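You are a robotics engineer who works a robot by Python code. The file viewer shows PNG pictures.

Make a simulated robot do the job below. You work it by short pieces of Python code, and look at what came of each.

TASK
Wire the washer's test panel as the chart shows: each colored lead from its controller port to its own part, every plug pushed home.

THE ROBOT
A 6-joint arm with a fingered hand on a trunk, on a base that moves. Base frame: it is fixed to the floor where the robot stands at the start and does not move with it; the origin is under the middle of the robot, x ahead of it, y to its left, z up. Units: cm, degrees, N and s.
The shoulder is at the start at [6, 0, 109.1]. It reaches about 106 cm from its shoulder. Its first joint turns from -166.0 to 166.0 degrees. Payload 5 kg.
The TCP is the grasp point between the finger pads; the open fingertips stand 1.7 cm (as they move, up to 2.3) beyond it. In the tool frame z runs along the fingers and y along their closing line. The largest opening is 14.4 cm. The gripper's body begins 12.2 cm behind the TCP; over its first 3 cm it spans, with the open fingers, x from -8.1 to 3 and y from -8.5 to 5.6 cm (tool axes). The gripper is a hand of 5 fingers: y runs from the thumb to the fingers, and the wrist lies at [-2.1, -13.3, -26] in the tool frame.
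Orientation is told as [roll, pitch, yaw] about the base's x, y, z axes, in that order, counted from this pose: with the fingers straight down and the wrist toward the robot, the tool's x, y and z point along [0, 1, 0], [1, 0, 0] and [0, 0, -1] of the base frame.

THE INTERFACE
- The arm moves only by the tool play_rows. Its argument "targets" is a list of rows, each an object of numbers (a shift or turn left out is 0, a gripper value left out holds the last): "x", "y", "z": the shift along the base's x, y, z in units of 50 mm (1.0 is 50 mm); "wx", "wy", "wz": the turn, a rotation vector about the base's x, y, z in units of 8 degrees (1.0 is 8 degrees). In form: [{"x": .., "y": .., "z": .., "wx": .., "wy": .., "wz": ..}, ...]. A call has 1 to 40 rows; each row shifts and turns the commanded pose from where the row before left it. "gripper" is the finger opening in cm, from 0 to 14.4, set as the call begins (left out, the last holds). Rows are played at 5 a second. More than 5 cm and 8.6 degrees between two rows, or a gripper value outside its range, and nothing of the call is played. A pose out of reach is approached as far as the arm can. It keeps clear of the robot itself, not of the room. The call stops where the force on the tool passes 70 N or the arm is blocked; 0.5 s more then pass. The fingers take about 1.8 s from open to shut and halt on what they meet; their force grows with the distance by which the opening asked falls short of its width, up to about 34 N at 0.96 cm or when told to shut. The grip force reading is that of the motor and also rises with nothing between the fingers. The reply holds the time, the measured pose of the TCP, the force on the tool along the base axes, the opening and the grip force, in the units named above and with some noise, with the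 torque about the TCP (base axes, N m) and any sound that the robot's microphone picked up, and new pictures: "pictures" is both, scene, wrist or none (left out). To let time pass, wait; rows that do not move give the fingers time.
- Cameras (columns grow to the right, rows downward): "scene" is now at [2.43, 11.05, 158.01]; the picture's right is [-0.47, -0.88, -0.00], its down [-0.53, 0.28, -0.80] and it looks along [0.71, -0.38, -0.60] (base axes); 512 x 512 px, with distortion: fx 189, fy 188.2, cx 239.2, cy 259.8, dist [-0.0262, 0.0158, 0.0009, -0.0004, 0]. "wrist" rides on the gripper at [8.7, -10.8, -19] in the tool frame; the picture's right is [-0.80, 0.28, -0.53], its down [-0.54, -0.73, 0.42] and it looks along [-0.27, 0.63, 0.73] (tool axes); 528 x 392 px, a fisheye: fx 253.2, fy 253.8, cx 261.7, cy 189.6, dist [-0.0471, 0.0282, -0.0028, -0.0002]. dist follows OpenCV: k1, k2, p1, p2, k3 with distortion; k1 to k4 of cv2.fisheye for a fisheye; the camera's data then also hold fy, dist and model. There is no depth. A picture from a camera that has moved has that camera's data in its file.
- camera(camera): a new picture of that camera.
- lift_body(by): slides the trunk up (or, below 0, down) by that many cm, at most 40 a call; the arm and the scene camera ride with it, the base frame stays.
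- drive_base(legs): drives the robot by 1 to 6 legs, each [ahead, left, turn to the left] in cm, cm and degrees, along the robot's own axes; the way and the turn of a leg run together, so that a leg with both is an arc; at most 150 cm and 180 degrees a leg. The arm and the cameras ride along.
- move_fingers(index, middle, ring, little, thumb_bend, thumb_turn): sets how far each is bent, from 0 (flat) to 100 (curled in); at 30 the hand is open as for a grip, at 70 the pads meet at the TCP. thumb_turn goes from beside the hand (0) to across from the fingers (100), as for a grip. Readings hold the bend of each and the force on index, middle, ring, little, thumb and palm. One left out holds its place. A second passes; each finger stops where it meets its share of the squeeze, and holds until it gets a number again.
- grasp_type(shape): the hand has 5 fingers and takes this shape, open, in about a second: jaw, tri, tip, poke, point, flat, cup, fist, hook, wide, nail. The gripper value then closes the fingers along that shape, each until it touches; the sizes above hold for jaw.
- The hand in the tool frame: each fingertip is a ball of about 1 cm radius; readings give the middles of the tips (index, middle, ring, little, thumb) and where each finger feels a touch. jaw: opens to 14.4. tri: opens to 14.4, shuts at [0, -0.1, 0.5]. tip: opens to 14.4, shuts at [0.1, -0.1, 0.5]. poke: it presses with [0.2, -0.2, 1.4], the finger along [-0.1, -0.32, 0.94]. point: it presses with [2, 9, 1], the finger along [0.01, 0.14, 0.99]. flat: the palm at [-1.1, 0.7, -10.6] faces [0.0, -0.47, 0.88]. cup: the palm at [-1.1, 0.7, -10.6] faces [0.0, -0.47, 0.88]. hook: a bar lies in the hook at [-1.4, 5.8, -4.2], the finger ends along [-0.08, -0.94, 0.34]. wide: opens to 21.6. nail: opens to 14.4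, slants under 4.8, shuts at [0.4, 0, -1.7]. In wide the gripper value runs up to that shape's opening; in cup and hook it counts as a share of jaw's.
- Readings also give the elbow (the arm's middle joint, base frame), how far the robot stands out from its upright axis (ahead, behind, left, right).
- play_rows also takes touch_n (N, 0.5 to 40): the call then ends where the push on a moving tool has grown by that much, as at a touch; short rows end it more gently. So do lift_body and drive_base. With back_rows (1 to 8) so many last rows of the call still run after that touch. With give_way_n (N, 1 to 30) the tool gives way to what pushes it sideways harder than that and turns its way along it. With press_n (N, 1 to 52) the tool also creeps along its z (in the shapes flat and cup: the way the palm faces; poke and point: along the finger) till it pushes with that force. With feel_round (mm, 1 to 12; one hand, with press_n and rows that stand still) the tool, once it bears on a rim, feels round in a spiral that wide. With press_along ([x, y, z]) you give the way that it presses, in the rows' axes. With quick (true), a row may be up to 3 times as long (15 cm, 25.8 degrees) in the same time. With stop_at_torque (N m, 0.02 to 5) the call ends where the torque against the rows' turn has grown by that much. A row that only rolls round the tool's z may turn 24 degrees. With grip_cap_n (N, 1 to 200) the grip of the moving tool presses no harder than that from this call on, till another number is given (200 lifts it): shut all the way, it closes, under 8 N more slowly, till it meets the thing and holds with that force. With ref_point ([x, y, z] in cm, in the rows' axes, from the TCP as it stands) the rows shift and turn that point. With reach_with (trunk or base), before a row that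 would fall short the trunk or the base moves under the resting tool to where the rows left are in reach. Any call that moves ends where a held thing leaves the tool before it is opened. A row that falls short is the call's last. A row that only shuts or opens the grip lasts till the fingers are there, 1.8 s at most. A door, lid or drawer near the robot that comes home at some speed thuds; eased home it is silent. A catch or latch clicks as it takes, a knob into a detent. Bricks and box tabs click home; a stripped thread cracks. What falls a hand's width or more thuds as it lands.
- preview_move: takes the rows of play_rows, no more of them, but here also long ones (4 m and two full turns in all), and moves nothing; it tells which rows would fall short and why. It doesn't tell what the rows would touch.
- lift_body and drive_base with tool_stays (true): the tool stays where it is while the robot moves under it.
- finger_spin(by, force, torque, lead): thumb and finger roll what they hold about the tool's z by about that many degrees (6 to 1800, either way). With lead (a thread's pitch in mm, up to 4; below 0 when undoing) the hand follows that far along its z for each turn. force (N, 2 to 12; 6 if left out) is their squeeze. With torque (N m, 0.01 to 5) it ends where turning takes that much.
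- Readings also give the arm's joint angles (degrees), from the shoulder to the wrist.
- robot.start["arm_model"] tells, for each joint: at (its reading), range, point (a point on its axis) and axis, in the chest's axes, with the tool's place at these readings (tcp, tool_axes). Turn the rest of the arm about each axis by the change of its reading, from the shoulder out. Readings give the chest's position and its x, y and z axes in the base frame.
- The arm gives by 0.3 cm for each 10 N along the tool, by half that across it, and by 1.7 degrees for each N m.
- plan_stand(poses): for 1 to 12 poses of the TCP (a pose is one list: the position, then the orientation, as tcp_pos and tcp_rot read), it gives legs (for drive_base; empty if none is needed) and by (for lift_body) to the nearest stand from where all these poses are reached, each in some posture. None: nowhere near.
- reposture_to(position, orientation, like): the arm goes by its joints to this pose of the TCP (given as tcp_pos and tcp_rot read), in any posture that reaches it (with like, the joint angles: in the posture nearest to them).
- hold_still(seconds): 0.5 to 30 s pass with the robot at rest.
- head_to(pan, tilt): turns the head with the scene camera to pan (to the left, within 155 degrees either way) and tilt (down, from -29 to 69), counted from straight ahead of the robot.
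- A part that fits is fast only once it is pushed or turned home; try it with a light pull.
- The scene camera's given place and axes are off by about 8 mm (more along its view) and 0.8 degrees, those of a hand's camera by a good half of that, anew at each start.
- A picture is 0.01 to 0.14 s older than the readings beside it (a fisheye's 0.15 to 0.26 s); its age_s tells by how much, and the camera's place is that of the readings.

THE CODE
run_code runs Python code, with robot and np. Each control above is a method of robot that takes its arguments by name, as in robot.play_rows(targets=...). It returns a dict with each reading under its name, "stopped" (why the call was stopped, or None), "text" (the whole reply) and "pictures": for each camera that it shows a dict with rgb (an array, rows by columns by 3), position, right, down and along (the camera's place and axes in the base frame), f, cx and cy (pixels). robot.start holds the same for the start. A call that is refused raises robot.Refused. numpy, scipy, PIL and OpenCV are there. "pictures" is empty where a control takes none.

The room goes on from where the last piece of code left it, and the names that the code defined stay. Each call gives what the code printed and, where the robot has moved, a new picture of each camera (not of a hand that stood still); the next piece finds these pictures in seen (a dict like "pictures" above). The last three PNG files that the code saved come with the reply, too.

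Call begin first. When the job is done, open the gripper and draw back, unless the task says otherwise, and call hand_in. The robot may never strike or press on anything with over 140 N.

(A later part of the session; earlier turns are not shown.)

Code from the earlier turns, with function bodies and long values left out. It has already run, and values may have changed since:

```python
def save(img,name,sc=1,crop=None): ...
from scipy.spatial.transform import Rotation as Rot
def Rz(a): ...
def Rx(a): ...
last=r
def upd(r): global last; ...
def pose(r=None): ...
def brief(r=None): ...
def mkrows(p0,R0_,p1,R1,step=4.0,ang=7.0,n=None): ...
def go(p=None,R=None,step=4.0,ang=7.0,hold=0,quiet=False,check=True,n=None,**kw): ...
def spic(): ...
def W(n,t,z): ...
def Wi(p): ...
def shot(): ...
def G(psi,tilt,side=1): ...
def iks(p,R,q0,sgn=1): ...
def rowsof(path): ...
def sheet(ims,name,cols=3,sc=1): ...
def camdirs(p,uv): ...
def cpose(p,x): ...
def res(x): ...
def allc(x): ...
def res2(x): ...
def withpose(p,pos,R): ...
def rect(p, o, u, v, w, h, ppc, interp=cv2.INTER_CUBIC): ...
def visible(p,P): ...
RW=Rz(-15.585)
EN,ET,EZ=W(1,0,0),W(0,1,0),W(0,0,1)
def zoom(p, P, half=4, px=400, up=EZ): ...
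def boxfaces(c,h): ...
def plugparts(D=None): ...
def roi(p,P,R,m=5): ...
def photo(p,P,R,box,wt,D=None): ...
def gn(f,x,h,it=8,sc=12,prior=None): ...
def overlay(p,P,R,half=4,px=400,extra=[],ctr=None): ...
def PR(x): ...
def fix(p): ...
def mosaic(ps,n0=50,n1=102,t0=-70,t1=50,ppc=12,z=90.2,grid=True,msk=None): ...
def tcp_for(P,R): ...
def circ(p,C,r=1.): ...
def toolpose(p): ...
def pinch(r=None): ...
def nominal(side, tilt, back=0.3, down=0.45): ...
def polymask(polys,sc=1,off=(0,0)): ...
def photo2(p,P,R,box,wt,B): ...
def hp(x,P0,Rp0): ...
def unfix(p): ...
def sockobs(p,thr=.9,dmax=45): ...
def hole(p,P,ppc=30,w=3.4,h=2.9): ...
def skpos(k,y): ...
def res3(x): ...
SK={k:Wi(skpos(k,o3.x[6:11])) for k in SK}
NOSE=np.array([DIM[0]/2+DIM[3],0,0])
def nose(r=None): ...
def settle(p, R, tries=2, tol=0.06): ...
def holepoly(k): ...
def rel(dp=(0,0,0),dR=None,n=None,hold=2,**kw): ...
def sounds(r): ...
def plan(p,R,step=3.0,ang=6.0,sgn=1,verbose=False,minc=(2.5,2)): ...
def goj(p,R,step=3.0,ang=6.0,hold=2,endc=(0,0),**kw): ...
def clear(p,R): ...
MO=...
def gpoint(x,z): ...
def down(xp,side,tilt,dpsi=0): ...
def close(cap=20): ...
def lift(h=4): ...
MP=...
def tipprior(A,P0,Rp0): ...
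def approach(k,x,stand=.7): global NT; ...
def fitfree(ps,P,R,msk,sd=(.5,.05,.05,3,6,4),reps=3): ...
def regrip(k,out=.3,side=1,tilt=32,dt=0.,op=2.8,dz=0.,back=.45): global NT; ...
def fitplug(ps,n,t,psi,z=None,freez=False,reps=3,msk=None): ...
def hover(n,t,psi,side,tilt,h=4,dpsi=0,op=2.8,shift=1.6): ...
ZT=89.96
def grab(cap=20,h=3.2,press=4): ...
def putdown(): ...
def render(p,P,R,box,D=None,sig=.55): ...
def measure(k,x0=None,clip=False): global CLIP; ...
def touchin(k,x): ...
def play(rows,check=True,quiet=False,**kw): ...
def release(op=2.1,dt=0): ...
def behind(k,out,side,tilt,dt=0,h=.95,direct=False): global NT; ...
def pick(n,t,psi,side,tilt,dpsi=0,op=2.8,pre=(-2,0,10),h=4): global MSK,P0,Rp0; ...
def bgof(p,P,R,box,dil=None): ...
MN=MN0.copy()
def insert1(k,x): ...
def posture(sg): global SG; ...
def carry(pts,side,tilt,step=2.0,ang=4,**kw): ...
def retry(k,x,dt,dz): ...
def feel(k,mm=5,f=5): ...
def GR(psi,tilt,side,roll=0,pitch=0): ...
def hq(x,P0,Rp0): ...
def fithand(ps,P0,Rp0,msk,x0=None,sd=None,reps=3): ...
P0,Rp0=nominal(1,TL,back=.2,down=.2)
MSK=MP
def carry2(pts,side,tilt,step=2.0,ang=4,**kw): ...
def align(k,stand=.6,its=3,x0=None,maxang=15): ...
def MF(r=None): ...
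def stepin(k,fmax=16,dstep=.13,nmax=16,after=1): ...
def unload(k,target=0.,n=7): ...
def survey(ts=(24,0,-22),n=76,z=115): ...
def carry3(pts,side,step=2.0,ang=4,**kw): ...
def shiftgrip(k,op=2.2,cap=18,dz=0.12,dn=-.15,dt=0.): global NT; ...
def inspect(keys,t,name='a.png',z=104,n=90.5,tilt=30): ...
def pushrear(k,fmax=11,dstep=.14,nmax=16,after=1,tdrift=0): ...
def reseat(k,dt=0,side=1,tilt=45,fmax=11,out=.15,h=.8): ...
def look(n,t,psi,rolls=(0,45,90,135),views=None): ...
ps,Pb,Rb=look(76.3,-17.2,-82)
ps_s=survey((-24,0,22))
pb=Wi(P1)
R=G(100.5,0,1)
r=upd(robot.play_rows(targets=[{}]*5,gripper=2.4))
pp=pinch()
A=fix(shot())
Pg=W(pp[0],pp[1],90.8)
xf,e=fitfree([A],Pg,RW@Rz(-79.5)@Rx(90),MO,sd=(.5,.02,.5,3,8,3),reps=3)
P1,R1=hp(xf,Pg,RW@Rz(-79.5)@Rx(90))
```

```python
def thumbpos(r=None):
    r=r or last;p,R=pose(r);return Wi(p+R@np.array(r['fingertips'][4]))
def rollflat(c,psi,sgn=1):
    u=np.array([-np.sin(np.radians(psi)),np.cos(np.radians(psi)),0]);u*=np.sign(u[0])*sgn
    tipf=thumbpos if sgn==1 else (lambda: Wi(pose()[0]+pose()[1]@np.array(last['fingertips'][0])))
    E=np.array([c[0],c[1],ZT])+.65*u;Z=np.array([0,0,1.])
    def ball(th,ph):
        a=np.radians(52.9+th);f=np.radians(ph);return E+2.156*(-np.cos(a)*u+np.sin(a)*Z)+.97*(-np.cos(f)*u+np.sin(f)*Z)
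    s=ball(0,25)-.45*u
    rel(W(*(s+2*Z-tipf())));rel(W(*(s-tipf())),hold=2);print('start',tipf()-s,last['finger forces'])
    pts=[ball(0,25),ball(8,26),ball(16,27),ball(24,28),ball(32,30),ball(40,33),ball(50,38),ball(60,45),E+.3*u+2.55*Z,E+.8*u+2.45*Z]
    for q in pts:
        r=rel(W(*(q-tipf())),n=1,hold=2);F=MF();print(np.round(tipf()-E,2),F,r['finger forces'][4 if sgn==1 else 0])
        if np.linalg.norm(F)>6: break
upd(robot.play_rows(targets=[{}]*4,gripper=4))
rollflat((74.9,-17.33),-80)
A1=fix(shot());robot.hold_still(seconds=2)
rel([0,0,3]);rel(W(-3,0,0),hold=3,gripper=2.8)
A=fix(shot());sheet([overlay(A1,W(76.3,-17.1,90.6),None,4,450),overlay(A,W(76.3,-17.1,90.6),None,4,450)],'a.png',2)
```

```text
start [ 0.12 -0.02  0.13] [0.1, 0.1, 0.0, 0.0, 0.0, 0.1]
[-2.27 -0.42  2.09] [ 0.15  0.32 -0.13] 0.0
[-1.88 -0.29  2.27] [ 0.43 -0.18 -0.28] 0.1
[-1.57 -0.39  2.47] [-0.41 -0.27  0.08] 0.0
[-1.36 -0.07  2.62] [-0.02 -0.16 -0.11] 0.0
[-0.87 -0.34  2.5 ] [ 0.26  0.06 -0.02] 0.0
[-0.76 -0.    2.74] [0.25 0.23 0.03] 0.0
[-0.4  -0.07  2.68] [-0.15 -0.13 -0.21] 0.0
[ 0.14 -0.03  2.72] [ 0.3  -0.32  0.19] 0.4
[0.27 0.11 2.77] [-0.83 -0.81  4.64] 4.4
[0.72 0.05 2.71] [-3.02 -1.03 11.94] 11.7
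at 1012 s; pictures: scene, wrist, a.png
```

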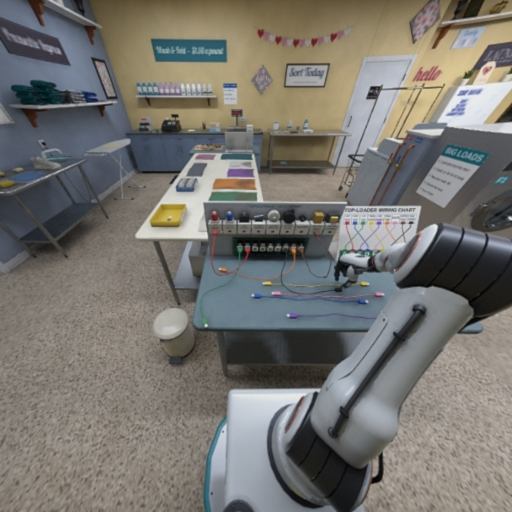

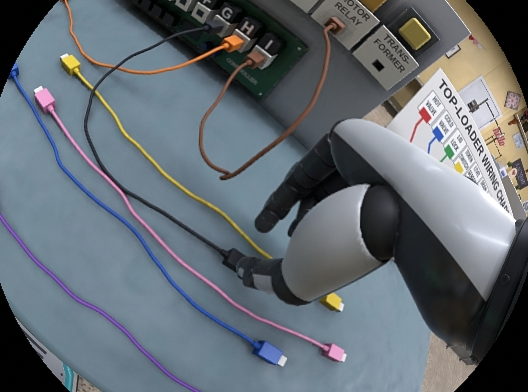

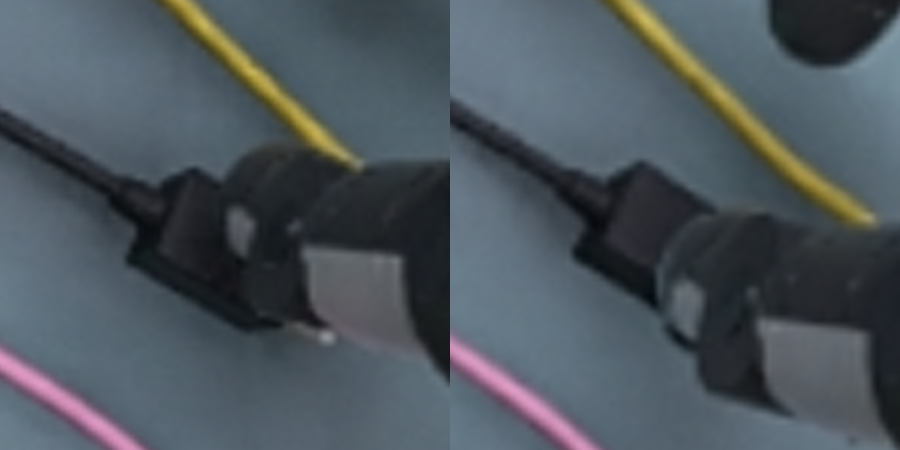

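```python
rel(W(1,-4.5,1.5),hold=3)
A=fix(shot());x,e=fitplug([A],76.3,-17.1,-80,msk=MO);print(x,e)
im=overlay(A,*PR(x),4,450)
xf,e=fitfree([A],*PR(x),MO,sd=(.5,.5,.05,20,8,5),reps=3);P1,R1=hp(xf,*PR(x));print(Wi(P1),Rot.from_matrix(RW.T@R1).as_euler('xyz',degrees=True),e)
sheet([im,overlay(A,P1,None,4,450)],'a.png',2)
xb=x
```

```text
[ 75.88 -17.14  90.62 -84.06] 5.368979293887943
[ 75.92 -17.16  90.52] [ -1.12   1.67 -83.6 ] 5.777677278656458
at 1014 s; pictures: scene, wrist, a.png
```

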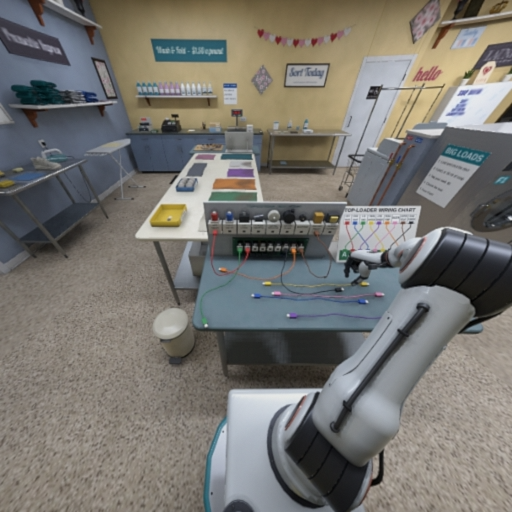

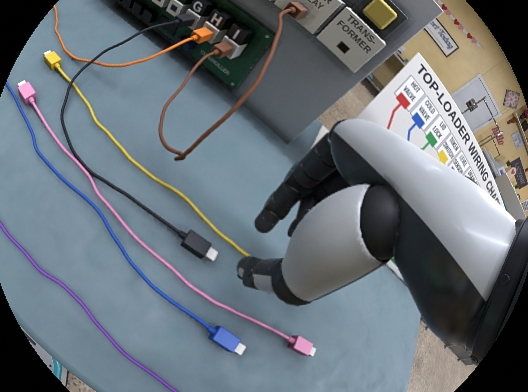

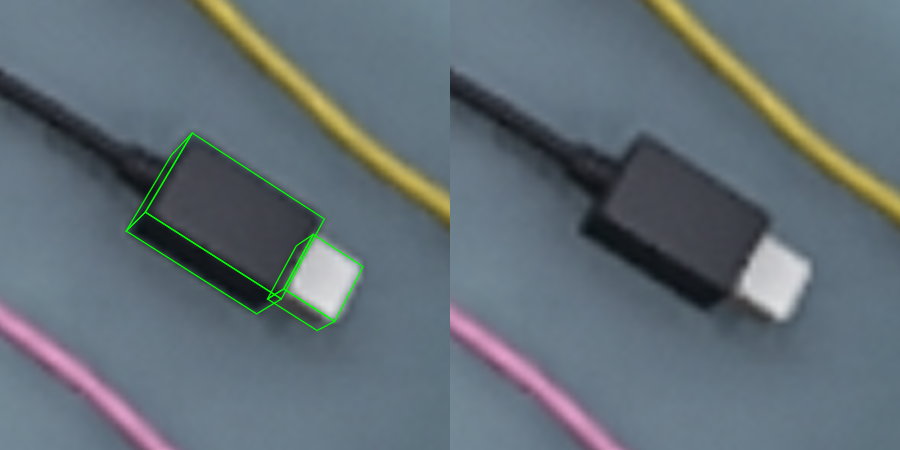

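```python
for (n,t,z,psi) in [(75.9,-17,91.2,-84),(76,-15,100,-84),(78,-12,106,-84),(79,-11,108,-45),(82,-12,110,0),(88,-14,110,0),(95,-14.1,109.5,0)]:
    R=G(psi,45,-1);p=tcp_for(W(n,t,z),R);q=iks(p,R,last['joint angles'],-1);print(n,t,z,psi,None if q is None else q.round(),np.round(clear(p,R),1))
rel([0,0,5])
posture(-1)
x=pick(75.9,-17.14,-84,-1,45)
```

```text
75.9 -17 91.2 -84 [ 23.  23.   0. 126.  37. -32. -68.] [ 1.2 18.1]
76 -15 100 -84 [ 20.  11.   0. 127.  57. -22. -93.] [10.  15.1]
78 -12 106 -84 [  15.    6.    0.  123.   89.  -22. -124.] [16.  13.1]
79 -11 108 -45 [ 33.   4.   0. 122. -89. -32.  26.] [18.  14.5]
82 -12 110 0 [ 44.  26.   0.  89. -95. -90.  37.] [20.  14.3]
88 -14 110 0 [ 41.  36.   0.  74. -95. -92.  43.] [20.   8.3]
95 -14.1 109.5 0 [ 38.  47.   0.  56. -95. -92.  51.] [19.5  1.3]
t 1025.2 pos [66.33, -15.33, 115.94] rot [-34.9, 0.1, -15.7] F [-0.7, -0.2, -0.3] M [-0.02, 0.01, 0.01] w 2.59 gf 0.0 ff [0.0, 0.0, 0.0, 0.0, 0.1, 0.0] q [-2.7, -18.0, 0.0, 128.0, 142.7, -47.2, -145.6] 
plug [ 75.9  -17.37  90.62 -82.63] 7.5 q [23.6, 16.2, 0.0, 129.2, 38.3, -27.2, -73.3]
down [ 75.69 -16.93  91.33] want [ 75.86 -17.07  91.2 ] F [0.02 0.14 0.77] [0.0, 0.01, -0.03] [0.0, 0.0, 0.0, 0.0, 0.8, 0.0] [0.02, 2.39, 0.61] [-0.04, -2.52, 0.39]
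closed [ 76.03 -17.03  91.28] 0.56 [24.4, 0.0, 0.0, 0.0, 20.3, 0.0] [[0.11, 1.14, 0.79], None, None, None, [-0.02, -0.95, 0.52]] [1.22 0.59 4.72]
lifted [ 75.9  -16.83  94.24] 0.56 [12.1, 0.1, 0.0, 0.1, 12.1, 0.0] [[0.1, 0.87, 0.69], None, None, None, [0.02, -0.82, 0.54]] [0.16, 1.54, 0.69] [0.05, -1.78, 0.48] None
inhand [ 0.06 -0.01 -0.09 -3.93  2.98  1.37] 7.8
at 1039 s; pictures: scene, wrist, a.png
```

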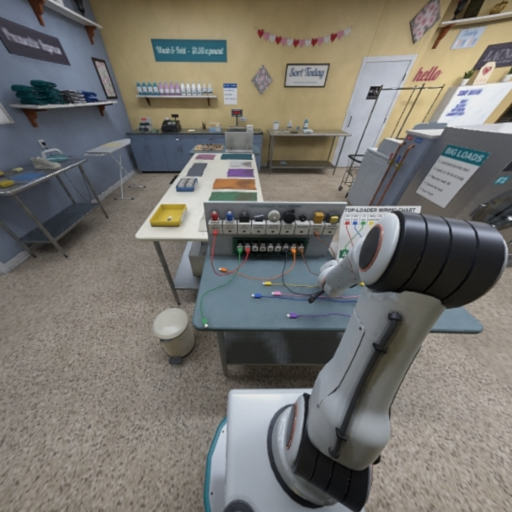

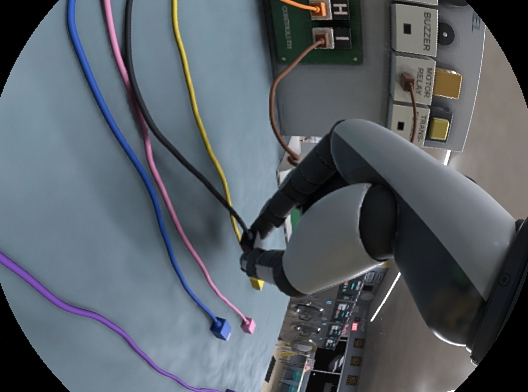

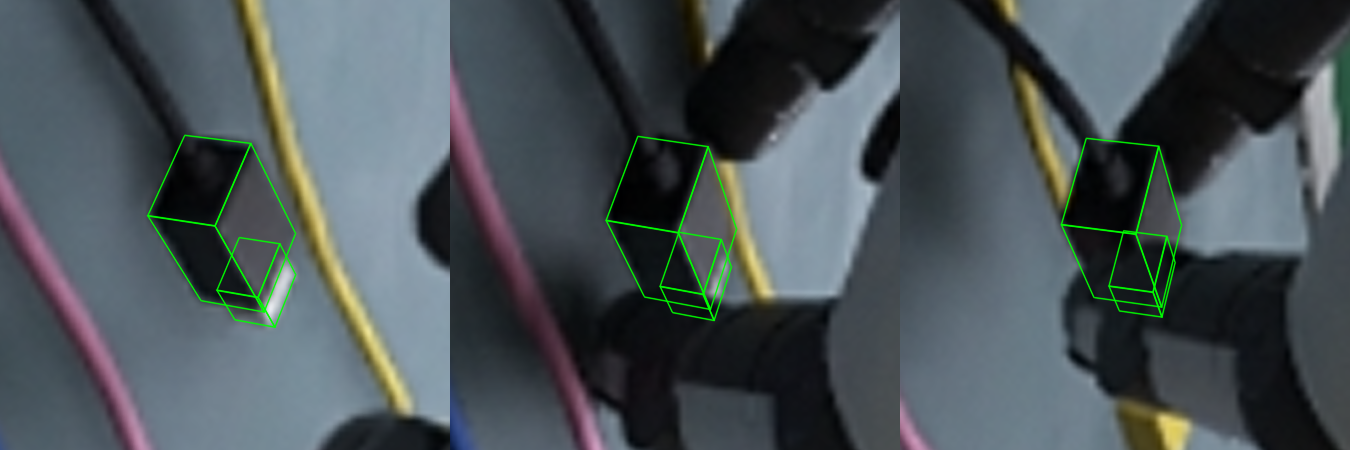

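```python
for (n,t,z,psi) in [(77,-14,99,-84),(77,-13,100,-65),(78,-13,101,-45),(80,-13,104,-20),(83,-14,108,0)]:
    R=G(psi,45,-1);p=tcp_for(W(n,t,z),R);q=iks(p,R,last['joint angles'],-1);print(n,t,z,psi,None if q is None else q.round(),np.round(clear(p,R),1))
carry([(77,-14,98,-80),(78,-13,100,-45),(81,-13.5,105,-15),(87,-14.1,110.1,0)],-1,45)
A,x,e,P,Rp,d,ang=measure('U9',x);print(x,e,d,ang)
save(overlay(A,P,Rp,8,700,extra=[holepoly('U9')]),'a.png')
```

```text
77 -14 99 -84 [ 18.  13.   0. 126.  58. -24. -92.] [ 9.  14.1]
77 -13 100 -65 [ 27.   9.   0. 130. -20. -18. -35.] [10.  15.3]
78 -13 101 -45 [ 36.  11.   0. 125. -72. -35.   6.] [11.  15.5]
80 -13 104 -20 [ 43.  19.   0. 109. -92. -64.  23.] [14.  14.9]
83 -14 108 0 [ 44.  31.   0.  85. -95. -91.  36.] [18.  13.3]
carry [ 76.86 -14.13  98.2 ] 0.57 11.6 [-0.14 -0.25  0.  ] [20.4, 13.4, 0.0, 126.9, 43.0, -21.3, -81.8]
carry [ 78.13 -12.93  99.85] 0.62 12.1 [0.04 0.22 0.  ] [36.0, 12.5, 0.0, 125.1, -68.7, -35.3, 2.8]
carry [ 80.97 -13.48 105.07] 0.43 22.3 [-0.46  0.91 -0.5 ] [43.7, 22.0, 0.0, 102.6, -93.6, -70.7, 26.9]
carry [ 87.03 -14.07 110.05] 0.36 20.6 [-0.64  0.44 -0.5 ] [41.8, 34.4, 0.0, 75.9, -94.8, -91.7, 42.5]
[ 0.25 -0.06 -0.1  -5.68  3.88  2.17] 3.2086977076198053 [-6.84  0.12 -0.2 ] [-5.6   3.78  2.06]
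at 1049 s; pictures: scene, wrist, a.png
```

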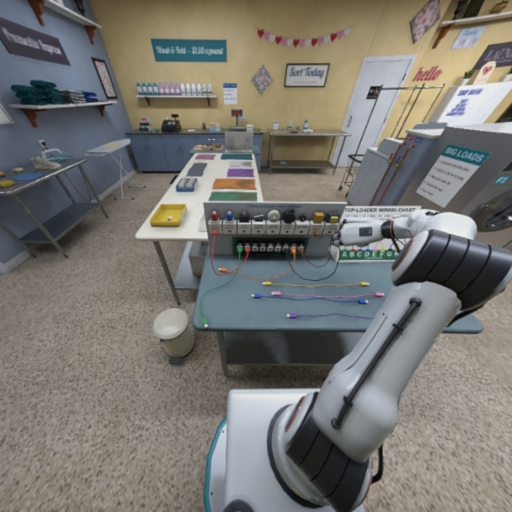

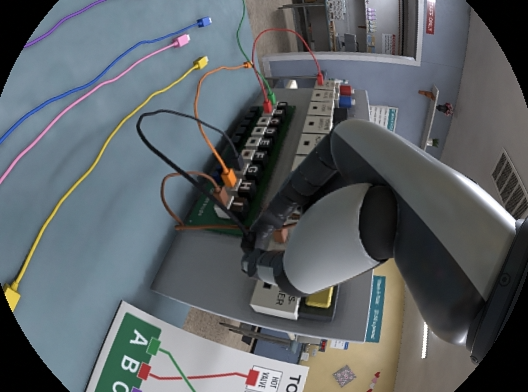

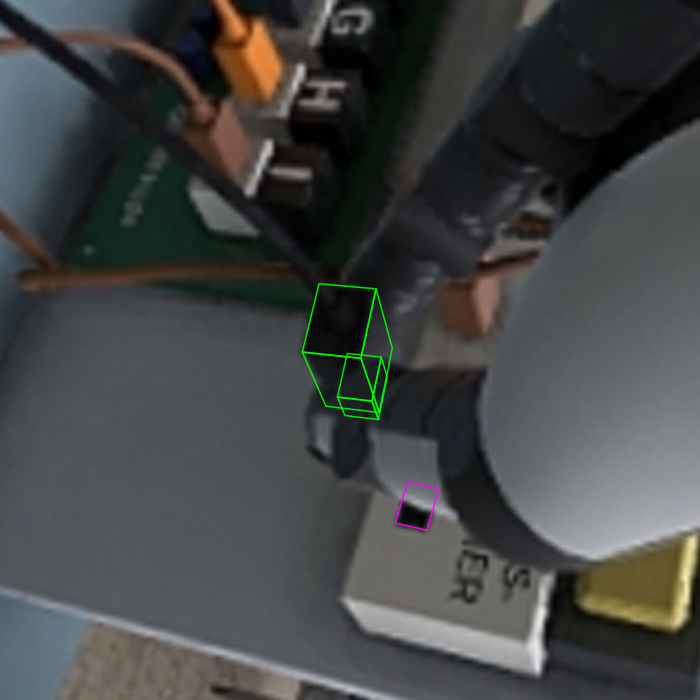

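```python
def bright(A,g=.55):
    B=dict(A);B['rgb']=(255*np.clip(A['rgb']/140.,0,1)**g).astype(np.uint8);return B
def avgshot(n=4):
    L=[fix(shot()) for i in range(n)];B=dict(L[-1]);B['rgb']=np.mean([a['rgb'].astype(float) for a in L],0).round().astype(np.uint8);return B
rel(W(4,0,0),hold=3)
A=avgshot(5);x,e,wp=fithand([A],P0,Rp0,MSK,x);P,Rp=wp(A,x);print(x,e,Wi(P+Rp@NOSE)-SK['U9'],last['fingertips'][0],last['fingertips'][4],last['finger forces'],tipprior(A,P0,Rp0))
sheet([overlay(bright(A),P,Rp,3,600,extra=[holepoly('U9')]),overlay(bright(A),P,None,3,600)],'a.png',2)
```

```text
[ 0.16 -0.05 -0.07 -6.62  3.31  1.57] 3.040870655960037 [-3.07  0.05 -0.28] [0.17, 1.51, 0.74] [-0.22, -1.84, 0.53] [11.7, 0.0, 0.1, 0.0, 11.8, 0.0] [ 0.18 -0.07 -0.23 -7.26  0.    2.18]
at 1053 s; pictures: scene, wrist, a.png
```

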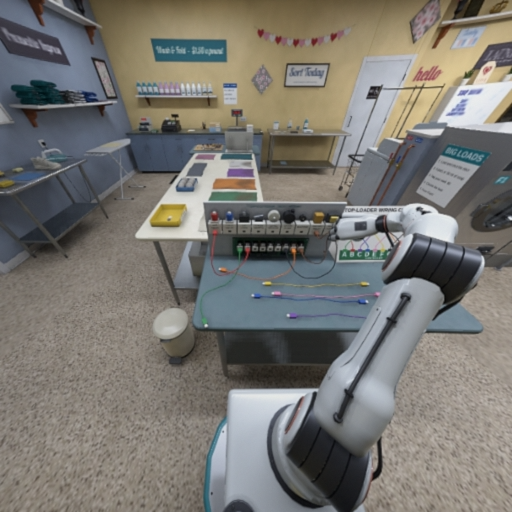

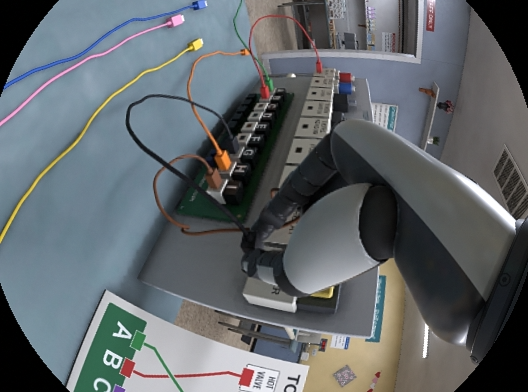

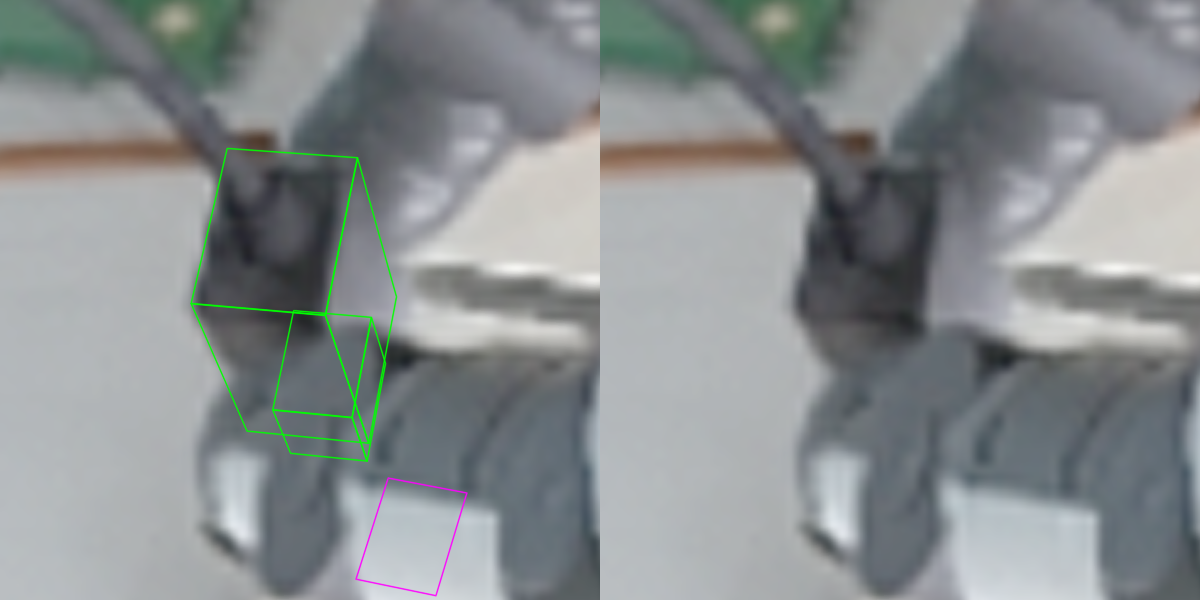

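```python
x,d=insert1('U9',x)
```

```text
clear at home [19.8  1.6]
inhand [ 0.22 -0.06 -0.09 -4.13  4.85  2.59] 3.3 nose [-1.25  0.   -0.03] ang [2.71 1.24 1.09]
inhand [ 0.26 -0.02 -0.16 -5.34  4.15  1.01] 3.1 nose [-0.75 -0.08 -0.04] ang [-1.11 -0.15 -1.44]
touch: kin [ 0.32  0.03 -0.1 ] vis [ 0.44  0.16 -0.28] [-1.16  4.25 -1.92] inhand [ 0.36 -0.02 -0.22 -5.51  8.9   0.39] 2.5 F [-0.17 -0.17 -1.99] M [0.06 0.03 0.  ]
at 1060 s; pictures: scene, wrist, a.png
```

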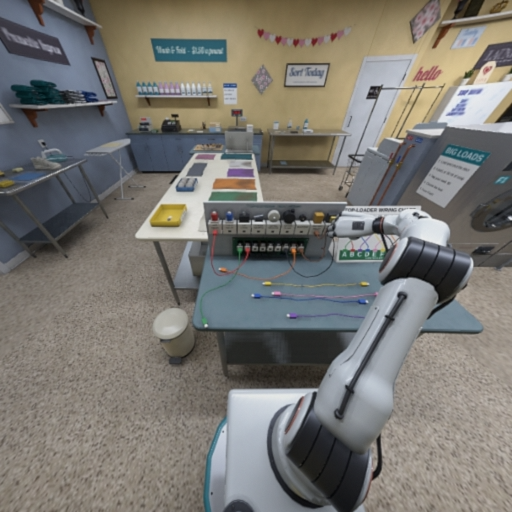

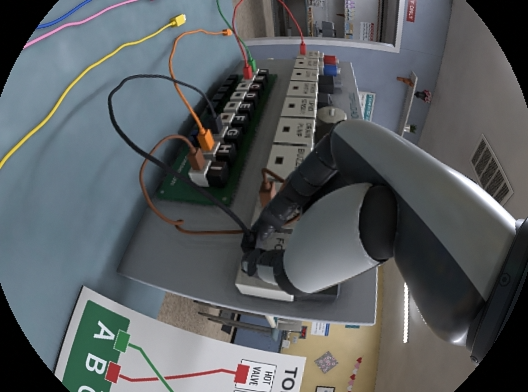

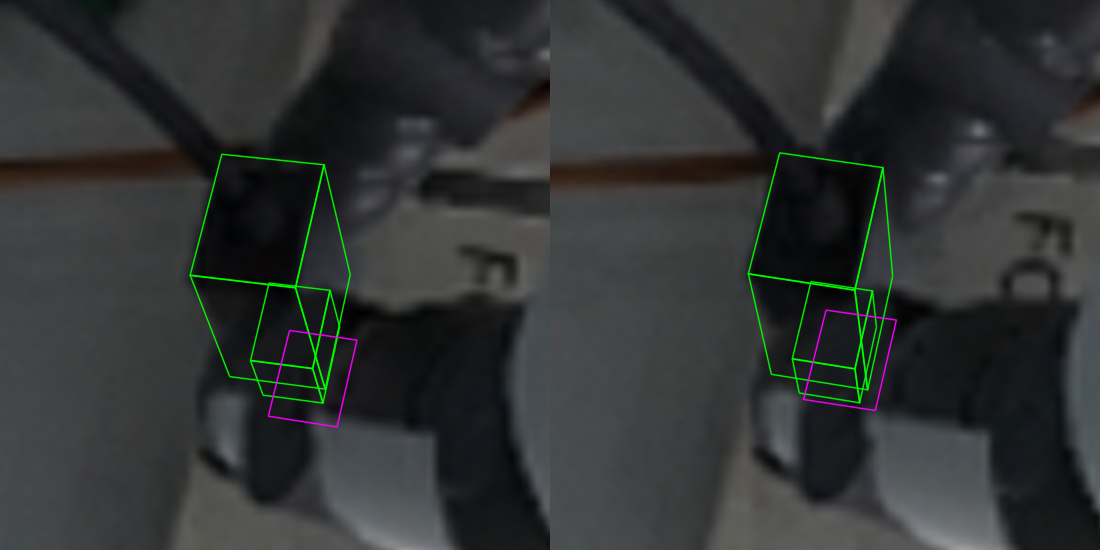

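```python
sn=stepin('U9',15)
```

```text
0.40:(-0,-0,-1|-0.3) 0.62:(-2,-0,-1|-0.3) 0.18:(-11,2,-3|-2.2)
snap False tips [0.55, 0.81, 0.59] [-1.66, -1.39, 0.22] M [-0.03  0.06  0.18] w 0.02 35.6
at 1064 s; pictures: scene, wrist
```

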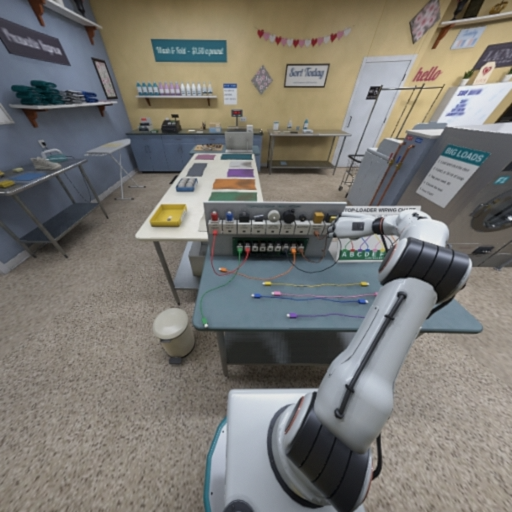

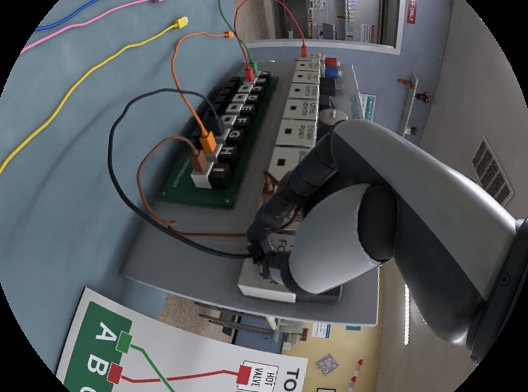

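```python
A=avgshot(3);brief();print(pinch()-SK['U9'],last['fingertips'],last.get('touch'),MF())
sheet([overlay(bright(A),W(*SK['U9'])-EN*1.4,None,4,650,extra=[holepoly('U9')]),overlay(A,W(*SK['U9'])-EN*1.4,None,4,650)],'a.png',2)
S=spic();save(S['rgb'],'s.png',6,crop=(290,200,400,290))
```

```text
t 1066.9 pos [86.6, -38.8, 110.07] rot [-49.6, -4.2, 72.2] F [-7.31, 1.86, -2.7] M [-0.05, 0.04, 0.03] w 0.0 gf 20.3 ff [32.8, 0.1, 0.0, 0.1, 27.7, 0.0] q [39.4, 43.5, 0.0, 65.1, -89.0, -89.4, 43.3] 
   >> touch: [[-0.02, 0.21, 0.57], -, -, -, [-1.29, -1.07, 0.24]]
[-2.61 -0.06  0.36] [[0.4, 0.54, 0.53], [-1.17, -0.31, -8.36], [-3.51, -0.6, -9.3], [-5.23, -0.69, -10.0], [-1.66, -1.39, 0.22]] [[-0.02, 0.21, 0.57], None, None, None, [-1.29, -1.07, 0.24]] [-7.54 -0.17 -2.7 ]
at 1067 s; pictures: scene, wrist, a.png, s.png
```

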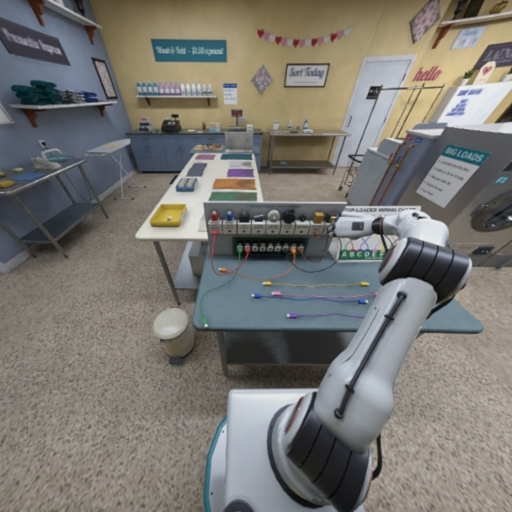

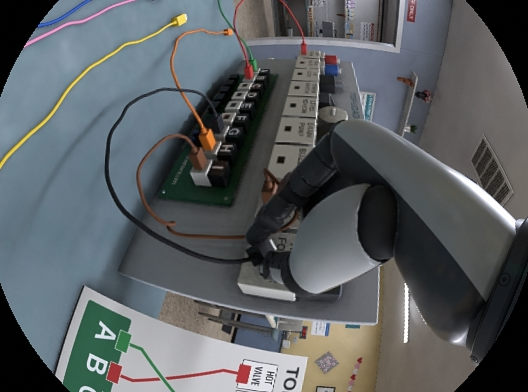

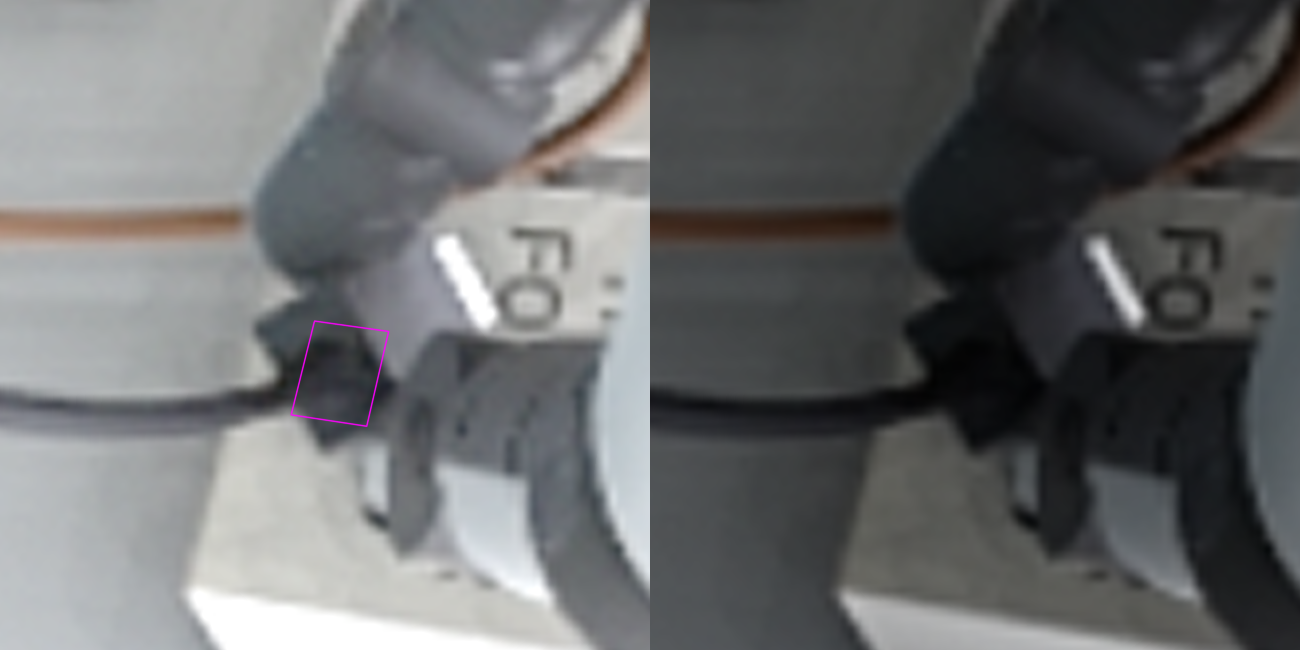

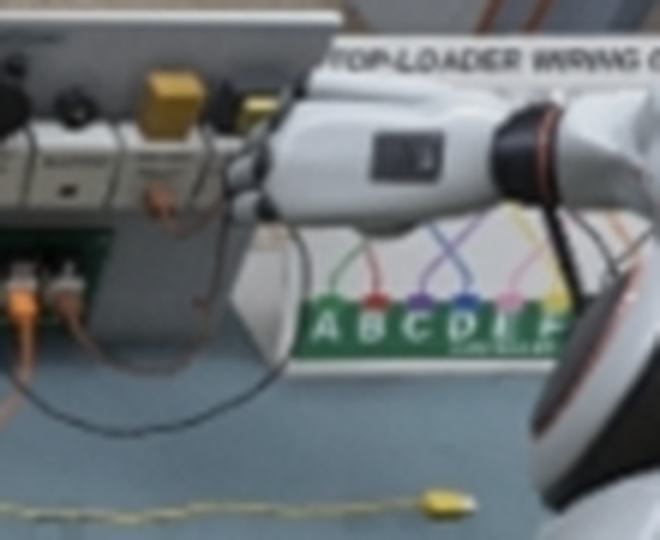

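```python
r=upd(robot.play_rows(targets=[{}]*4,gripper=0,grip_cap_n=10));print(r['finger forces'],r['fingertips'][0],r['fingertips'][4],MF())
r=rel(W(-1.5,0,0),n=5);print(r['finger forces'],r['fingertips'][0],r['fingertips'][4],MF(),r['stopped'])
A=avgshot(2)
sheet([overlay(bright(A),W(*pinch()),None,4,650,extra=[holepoly('U9')]),overlay(A,W(*pinch()),None,4,650)],'a.png',2)
```

```text
[16.3, 0.1, 0.0, 0.0, 15.1, 0.0] [0.13, 1.15, 0.69] [-0.77, -1.73, 0.53] [-7.46  1.12 -2.13]
[8.9, 0.0, 0.0, 0.0, 8.9, 0.0] [0.09, 1.32, 0.73] [-0.29, -1.75, 0.68] [ 0.06  0.02 -0.45] None
at 1071 s; pictures: scene, wrist, a.png
```

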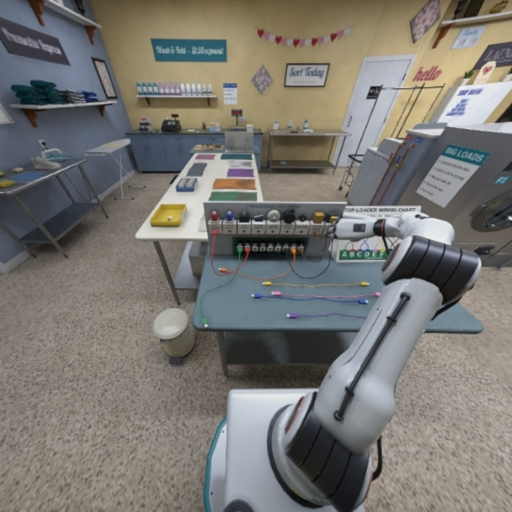

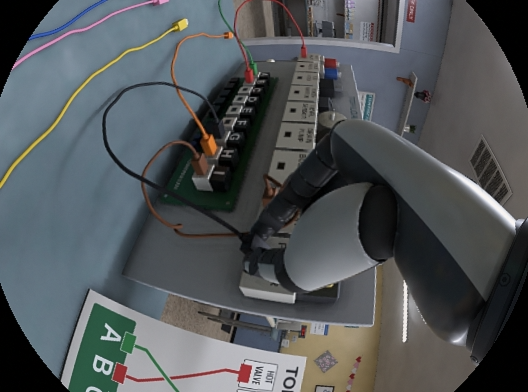

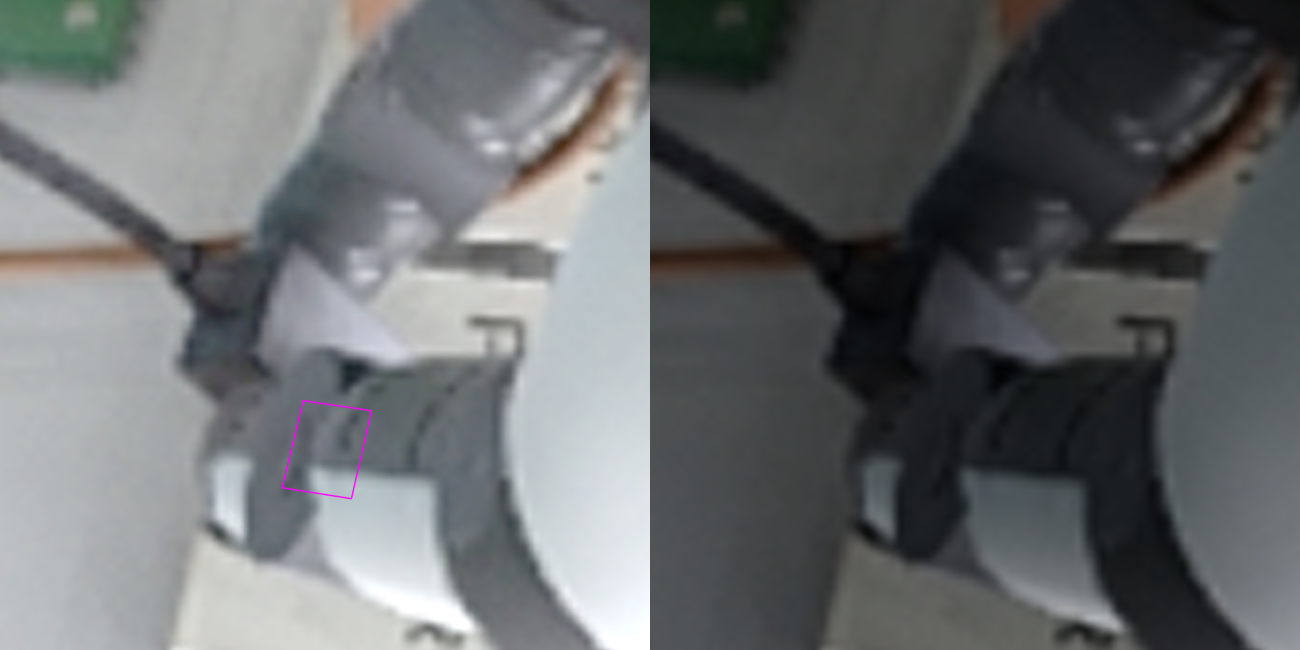

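```python
carry([(86,-16,108,0),(84,-19,101,-25),(84.5,-20,94.5,-35)],-1,45)
A=fix(shot());im=overlay(bright(A),W(*pinch()),None,4,450)
putdown()
R=pose()[1];rel(-R[:,1]*1.6,hold=3)
A=fix(shot());x,e=fitplug([A],85.2,-20.5,-35,msk=MO);print(x,e)
sheet([im,overlay(bright(A),*PR(x),4,450),overlay(bright(A),PR(x)[0],None,4,450)],'a.png',3)
```

```text
carry [ 85.94 -16.09 108.1 ] 0.0 8.7 [0.43 0.33 0.4 ] [43.9, 36.2, 0.0, 76.0, -94.5, -92.4, 39.4]
carry [ 84.01 -19.01 100.87] 0.0 10.3 [-0.33 -0.3  -0.1 ] [43.6, 28.9, 0.0, 98.3, -91.9, -59.7, 24.6]
carry [ 84.52 -20.08  94.61] 0.0 11.5 [-0.54  0.06 -0.6 ] [41.8, 32.7, 0.0, 103.4, -80.2, -47.9, 10.7]
[ 84.62 -20.05  95.37]
[ 84.4  -20.16  90.62 -35.45] 8.010871297488752
at 1085 s; pictures: scene, wrist, a.png
```

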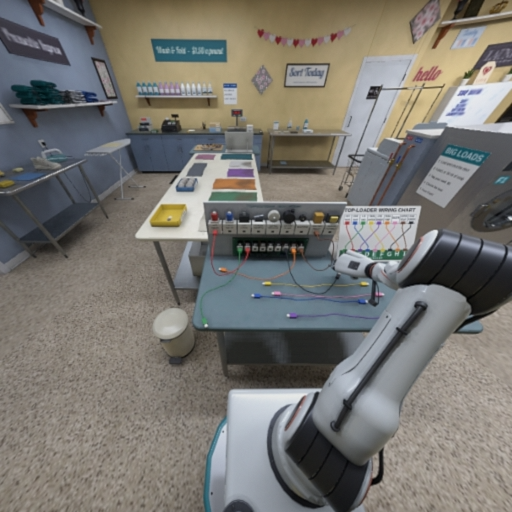

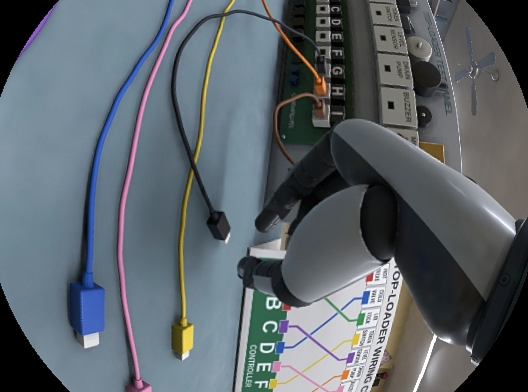

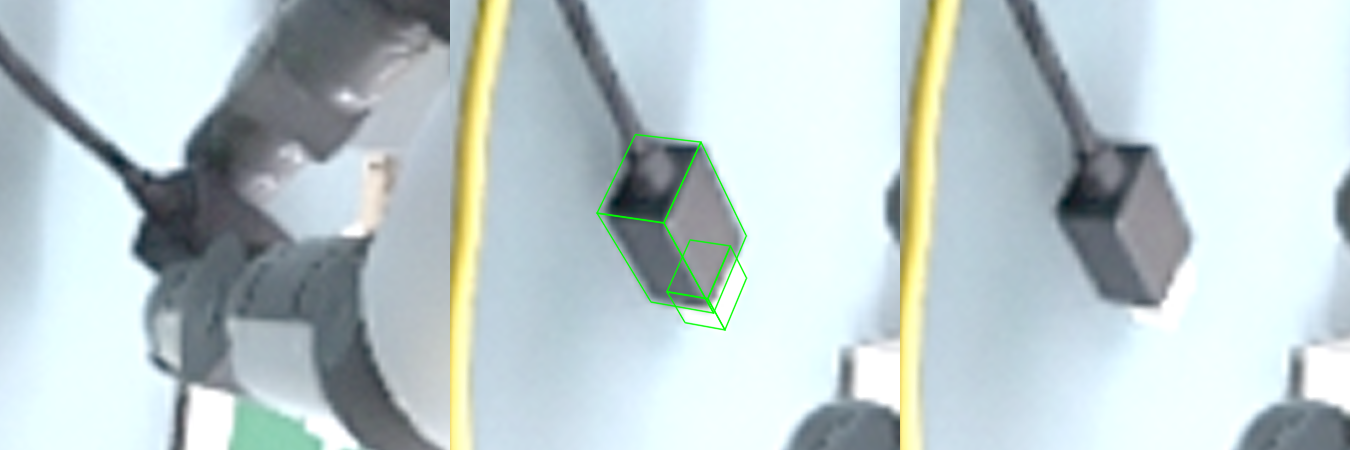

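```python
def pick2(n,t,psi,side,tilt,cap=14,press=4,op=2.8,pre=True):
    global P0,Rp0,MSK
    if pre:
        R=G(psi,tilt,side);goj(tcp_for(W(n-2,t,101.3),R),R,quiet=True,gripper=op)
    A,xp=hover(n,t,psi,side,tilt,op=op);im1=overlay(A,*PR(xp),4,450)
    if np.hypot(xp[0]-n,xp[1]-t)>1.2 or abs(xp[3]-psi)>15: save(im1,'a.png');raise RuntimeError('fit far off')
    down(xp,side,tilt);A3=fix(shot());im2=overlay(A3,*PR(xp),4,450)
    if pinch()[2]>91.68: sheet([im1,im2],'a.png',2);raise RuntimeError('stopped high')
    A=grab(cap=cap,press=press);P0,Rp0=nominal(side,tilt,down=.6);MSK=MP if side==1 else MN
    x,e,wp=fithand([A],P0,Rp0,MSK);print('inhand',x,round(e,1))
    sheet([im1,im2,overlay(bright(A,.7),*wp(A,x),4,450)],'a.png',3);return x
x=pick2(84.4,-20.16,-35.5,-1,45,cap=14,pre=False)
```

```text
plug [ 84.59 -20.28  90.62 -36.5 ] 6.1 q [43.4, 31.9, 0.0, 103.5, -81.6, -49.0, 12.1]
down [ 84.43 -20.27  91.17] want [ 84.35 -20.1   91.2 ] F [ 0.15 -0.17  0.43] [0.01, -0.02, -0.03] [0.4, 0.1, 0.1, 0.0, 0.7, 0.1] [0.0, 2.16, 0.67] [-0.04, -2.21, 0.4]
closed [ 84.46 -20.22  91.15] 1.91 [14.2, 0.1, 0.0, 0.0, 10.2, 0.0] [[0.16, 1.17, 0.76], None, None, None, [0.04, -0.82, 0.29]] [0.49 0.88 4.37]
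lifted [ 84.42 -20.27  94.37] 1.81 [4.6, 0.1, 0.0, 0.0, 4.7, 0.0] [[0.02, 0.93, 0.5], None, None, None, [0.04, -0.89, 0.39]] [0.11, 1.69, 0.5] [-0.04, -1.81, 0.46] None
inhand [ 0.15  0.07 -0.    0.25  2.48  2.  ] 7.4
at 1098 s; pictures: scene, wrist, a.png
```

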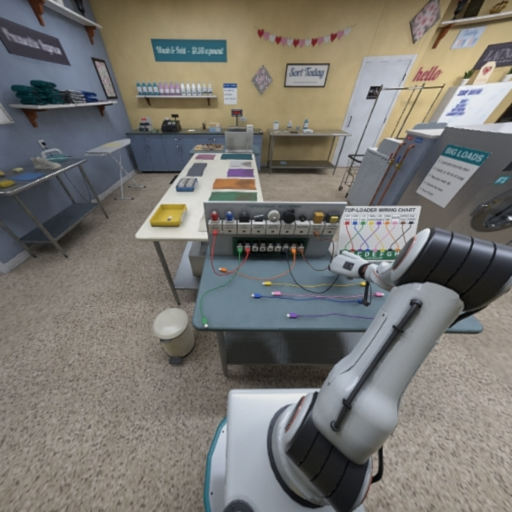

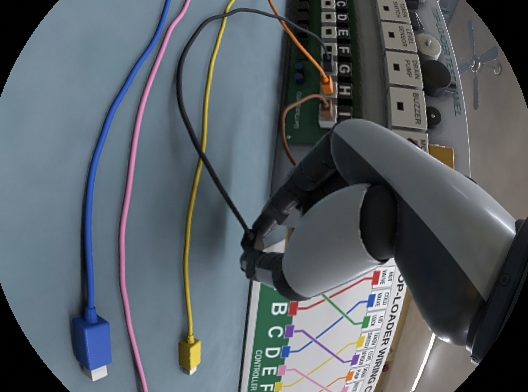

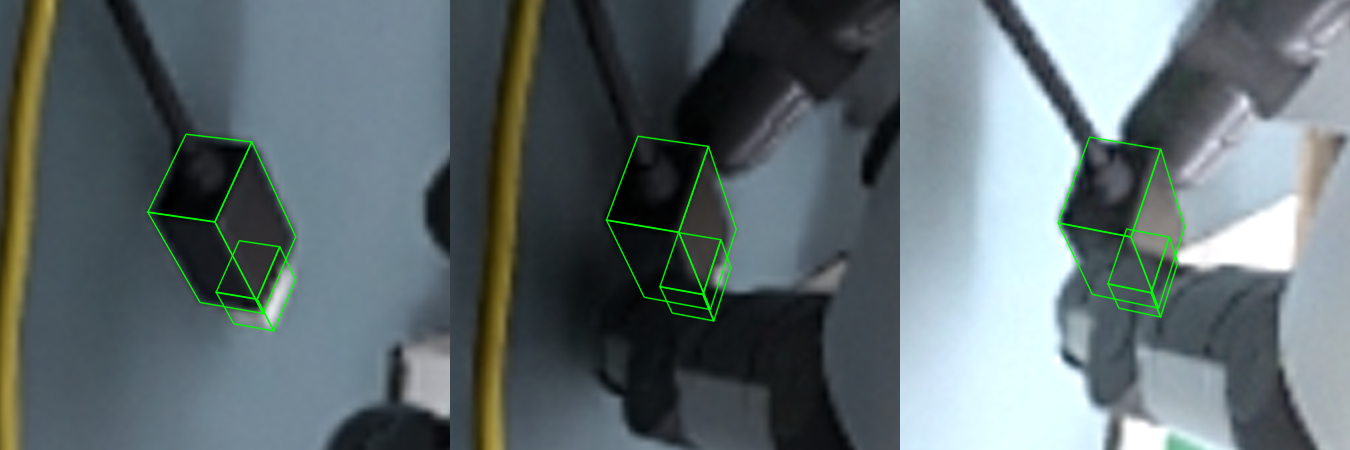

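```python
close(12);print(last['fingertips'][0],last['fingertips'][4])
carry([(84,-18,101,-25),(86,-15.5,107,-5),(88,-14.1,110.1,0)],-1,45)
print(last['fingertips'][0],last['fingertips'][4])
x,d=insert1('U9',x);print(last['fingertips'][0],last['fingertips'][4],last['finger forces'])
```

```text
closed [ 84.41 -20.25  94.35] 1.52 [4.0, 0.1, 0.1, 0.1, 4.0, 0.1] [[0.15, 1.05, 0.62], None, None, None, [-0.05, -0.74, 0.43]] [-0.05  0.22  0.08]
[0.13, 1.82, 0.66] [-0.04, -1.81, 0.46]
carry [ 83.9  -18.09 100.86] 1.37 9.1 [-0.71  0.32 -0.8 ] [43.0, 28.1, 0.0, 99.8, -91.2, -59.4, 23.5]
carry [ 86.14 -15.38 106.98] 1.29 11.6 [0.19 0.05 0.6 ] [42.9, 33.3, 0.0, 82.3, -95.2, -84.4, 36.5]
carry [ 88.04 -14.17 110.09] 0.83 6.6 [ 0.17  0.15 -0.1 ] [41.3, 35.8, 0.0, 73.8, -94.7, -91.6, 43.2]
[0.04, 1.72, 0.7] [-0.06, -1.76, 0.51]
clear at home [20.   1.7]
inhand [ 0.35  0.07 -0.14 -3.47  1.98  2.58] 3.7 nose [-1.78  0.1  -0.01] ang [-0.39 -0.79  1.44]
inhand [ 0.36  0.06 -0.17 -3.38  3.17  2.79] 3.1 nose [-0.6  -0.03 -0.01] ang [-0.33 -0.13  1.62]
touch: kin [ 0.48 -0.1  -0.04] vis [ 0.45 -0.1  -0.38] [-0.12  2.25  0.23] inhand [ 0.35 -0.01 -0.19 -3.32  4.86  1.19] 2.6 F [-1.71  1.15 -0.39] M [0.04 0.   0.06]
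[0.12, 1.54, 0.64] [-0.01, -1.75, 0.53] [10.2, 0.1, 0.0, 0.0, 8.9, 0.0]
at 1110 s; pictures: scene, wrist, a.png
```

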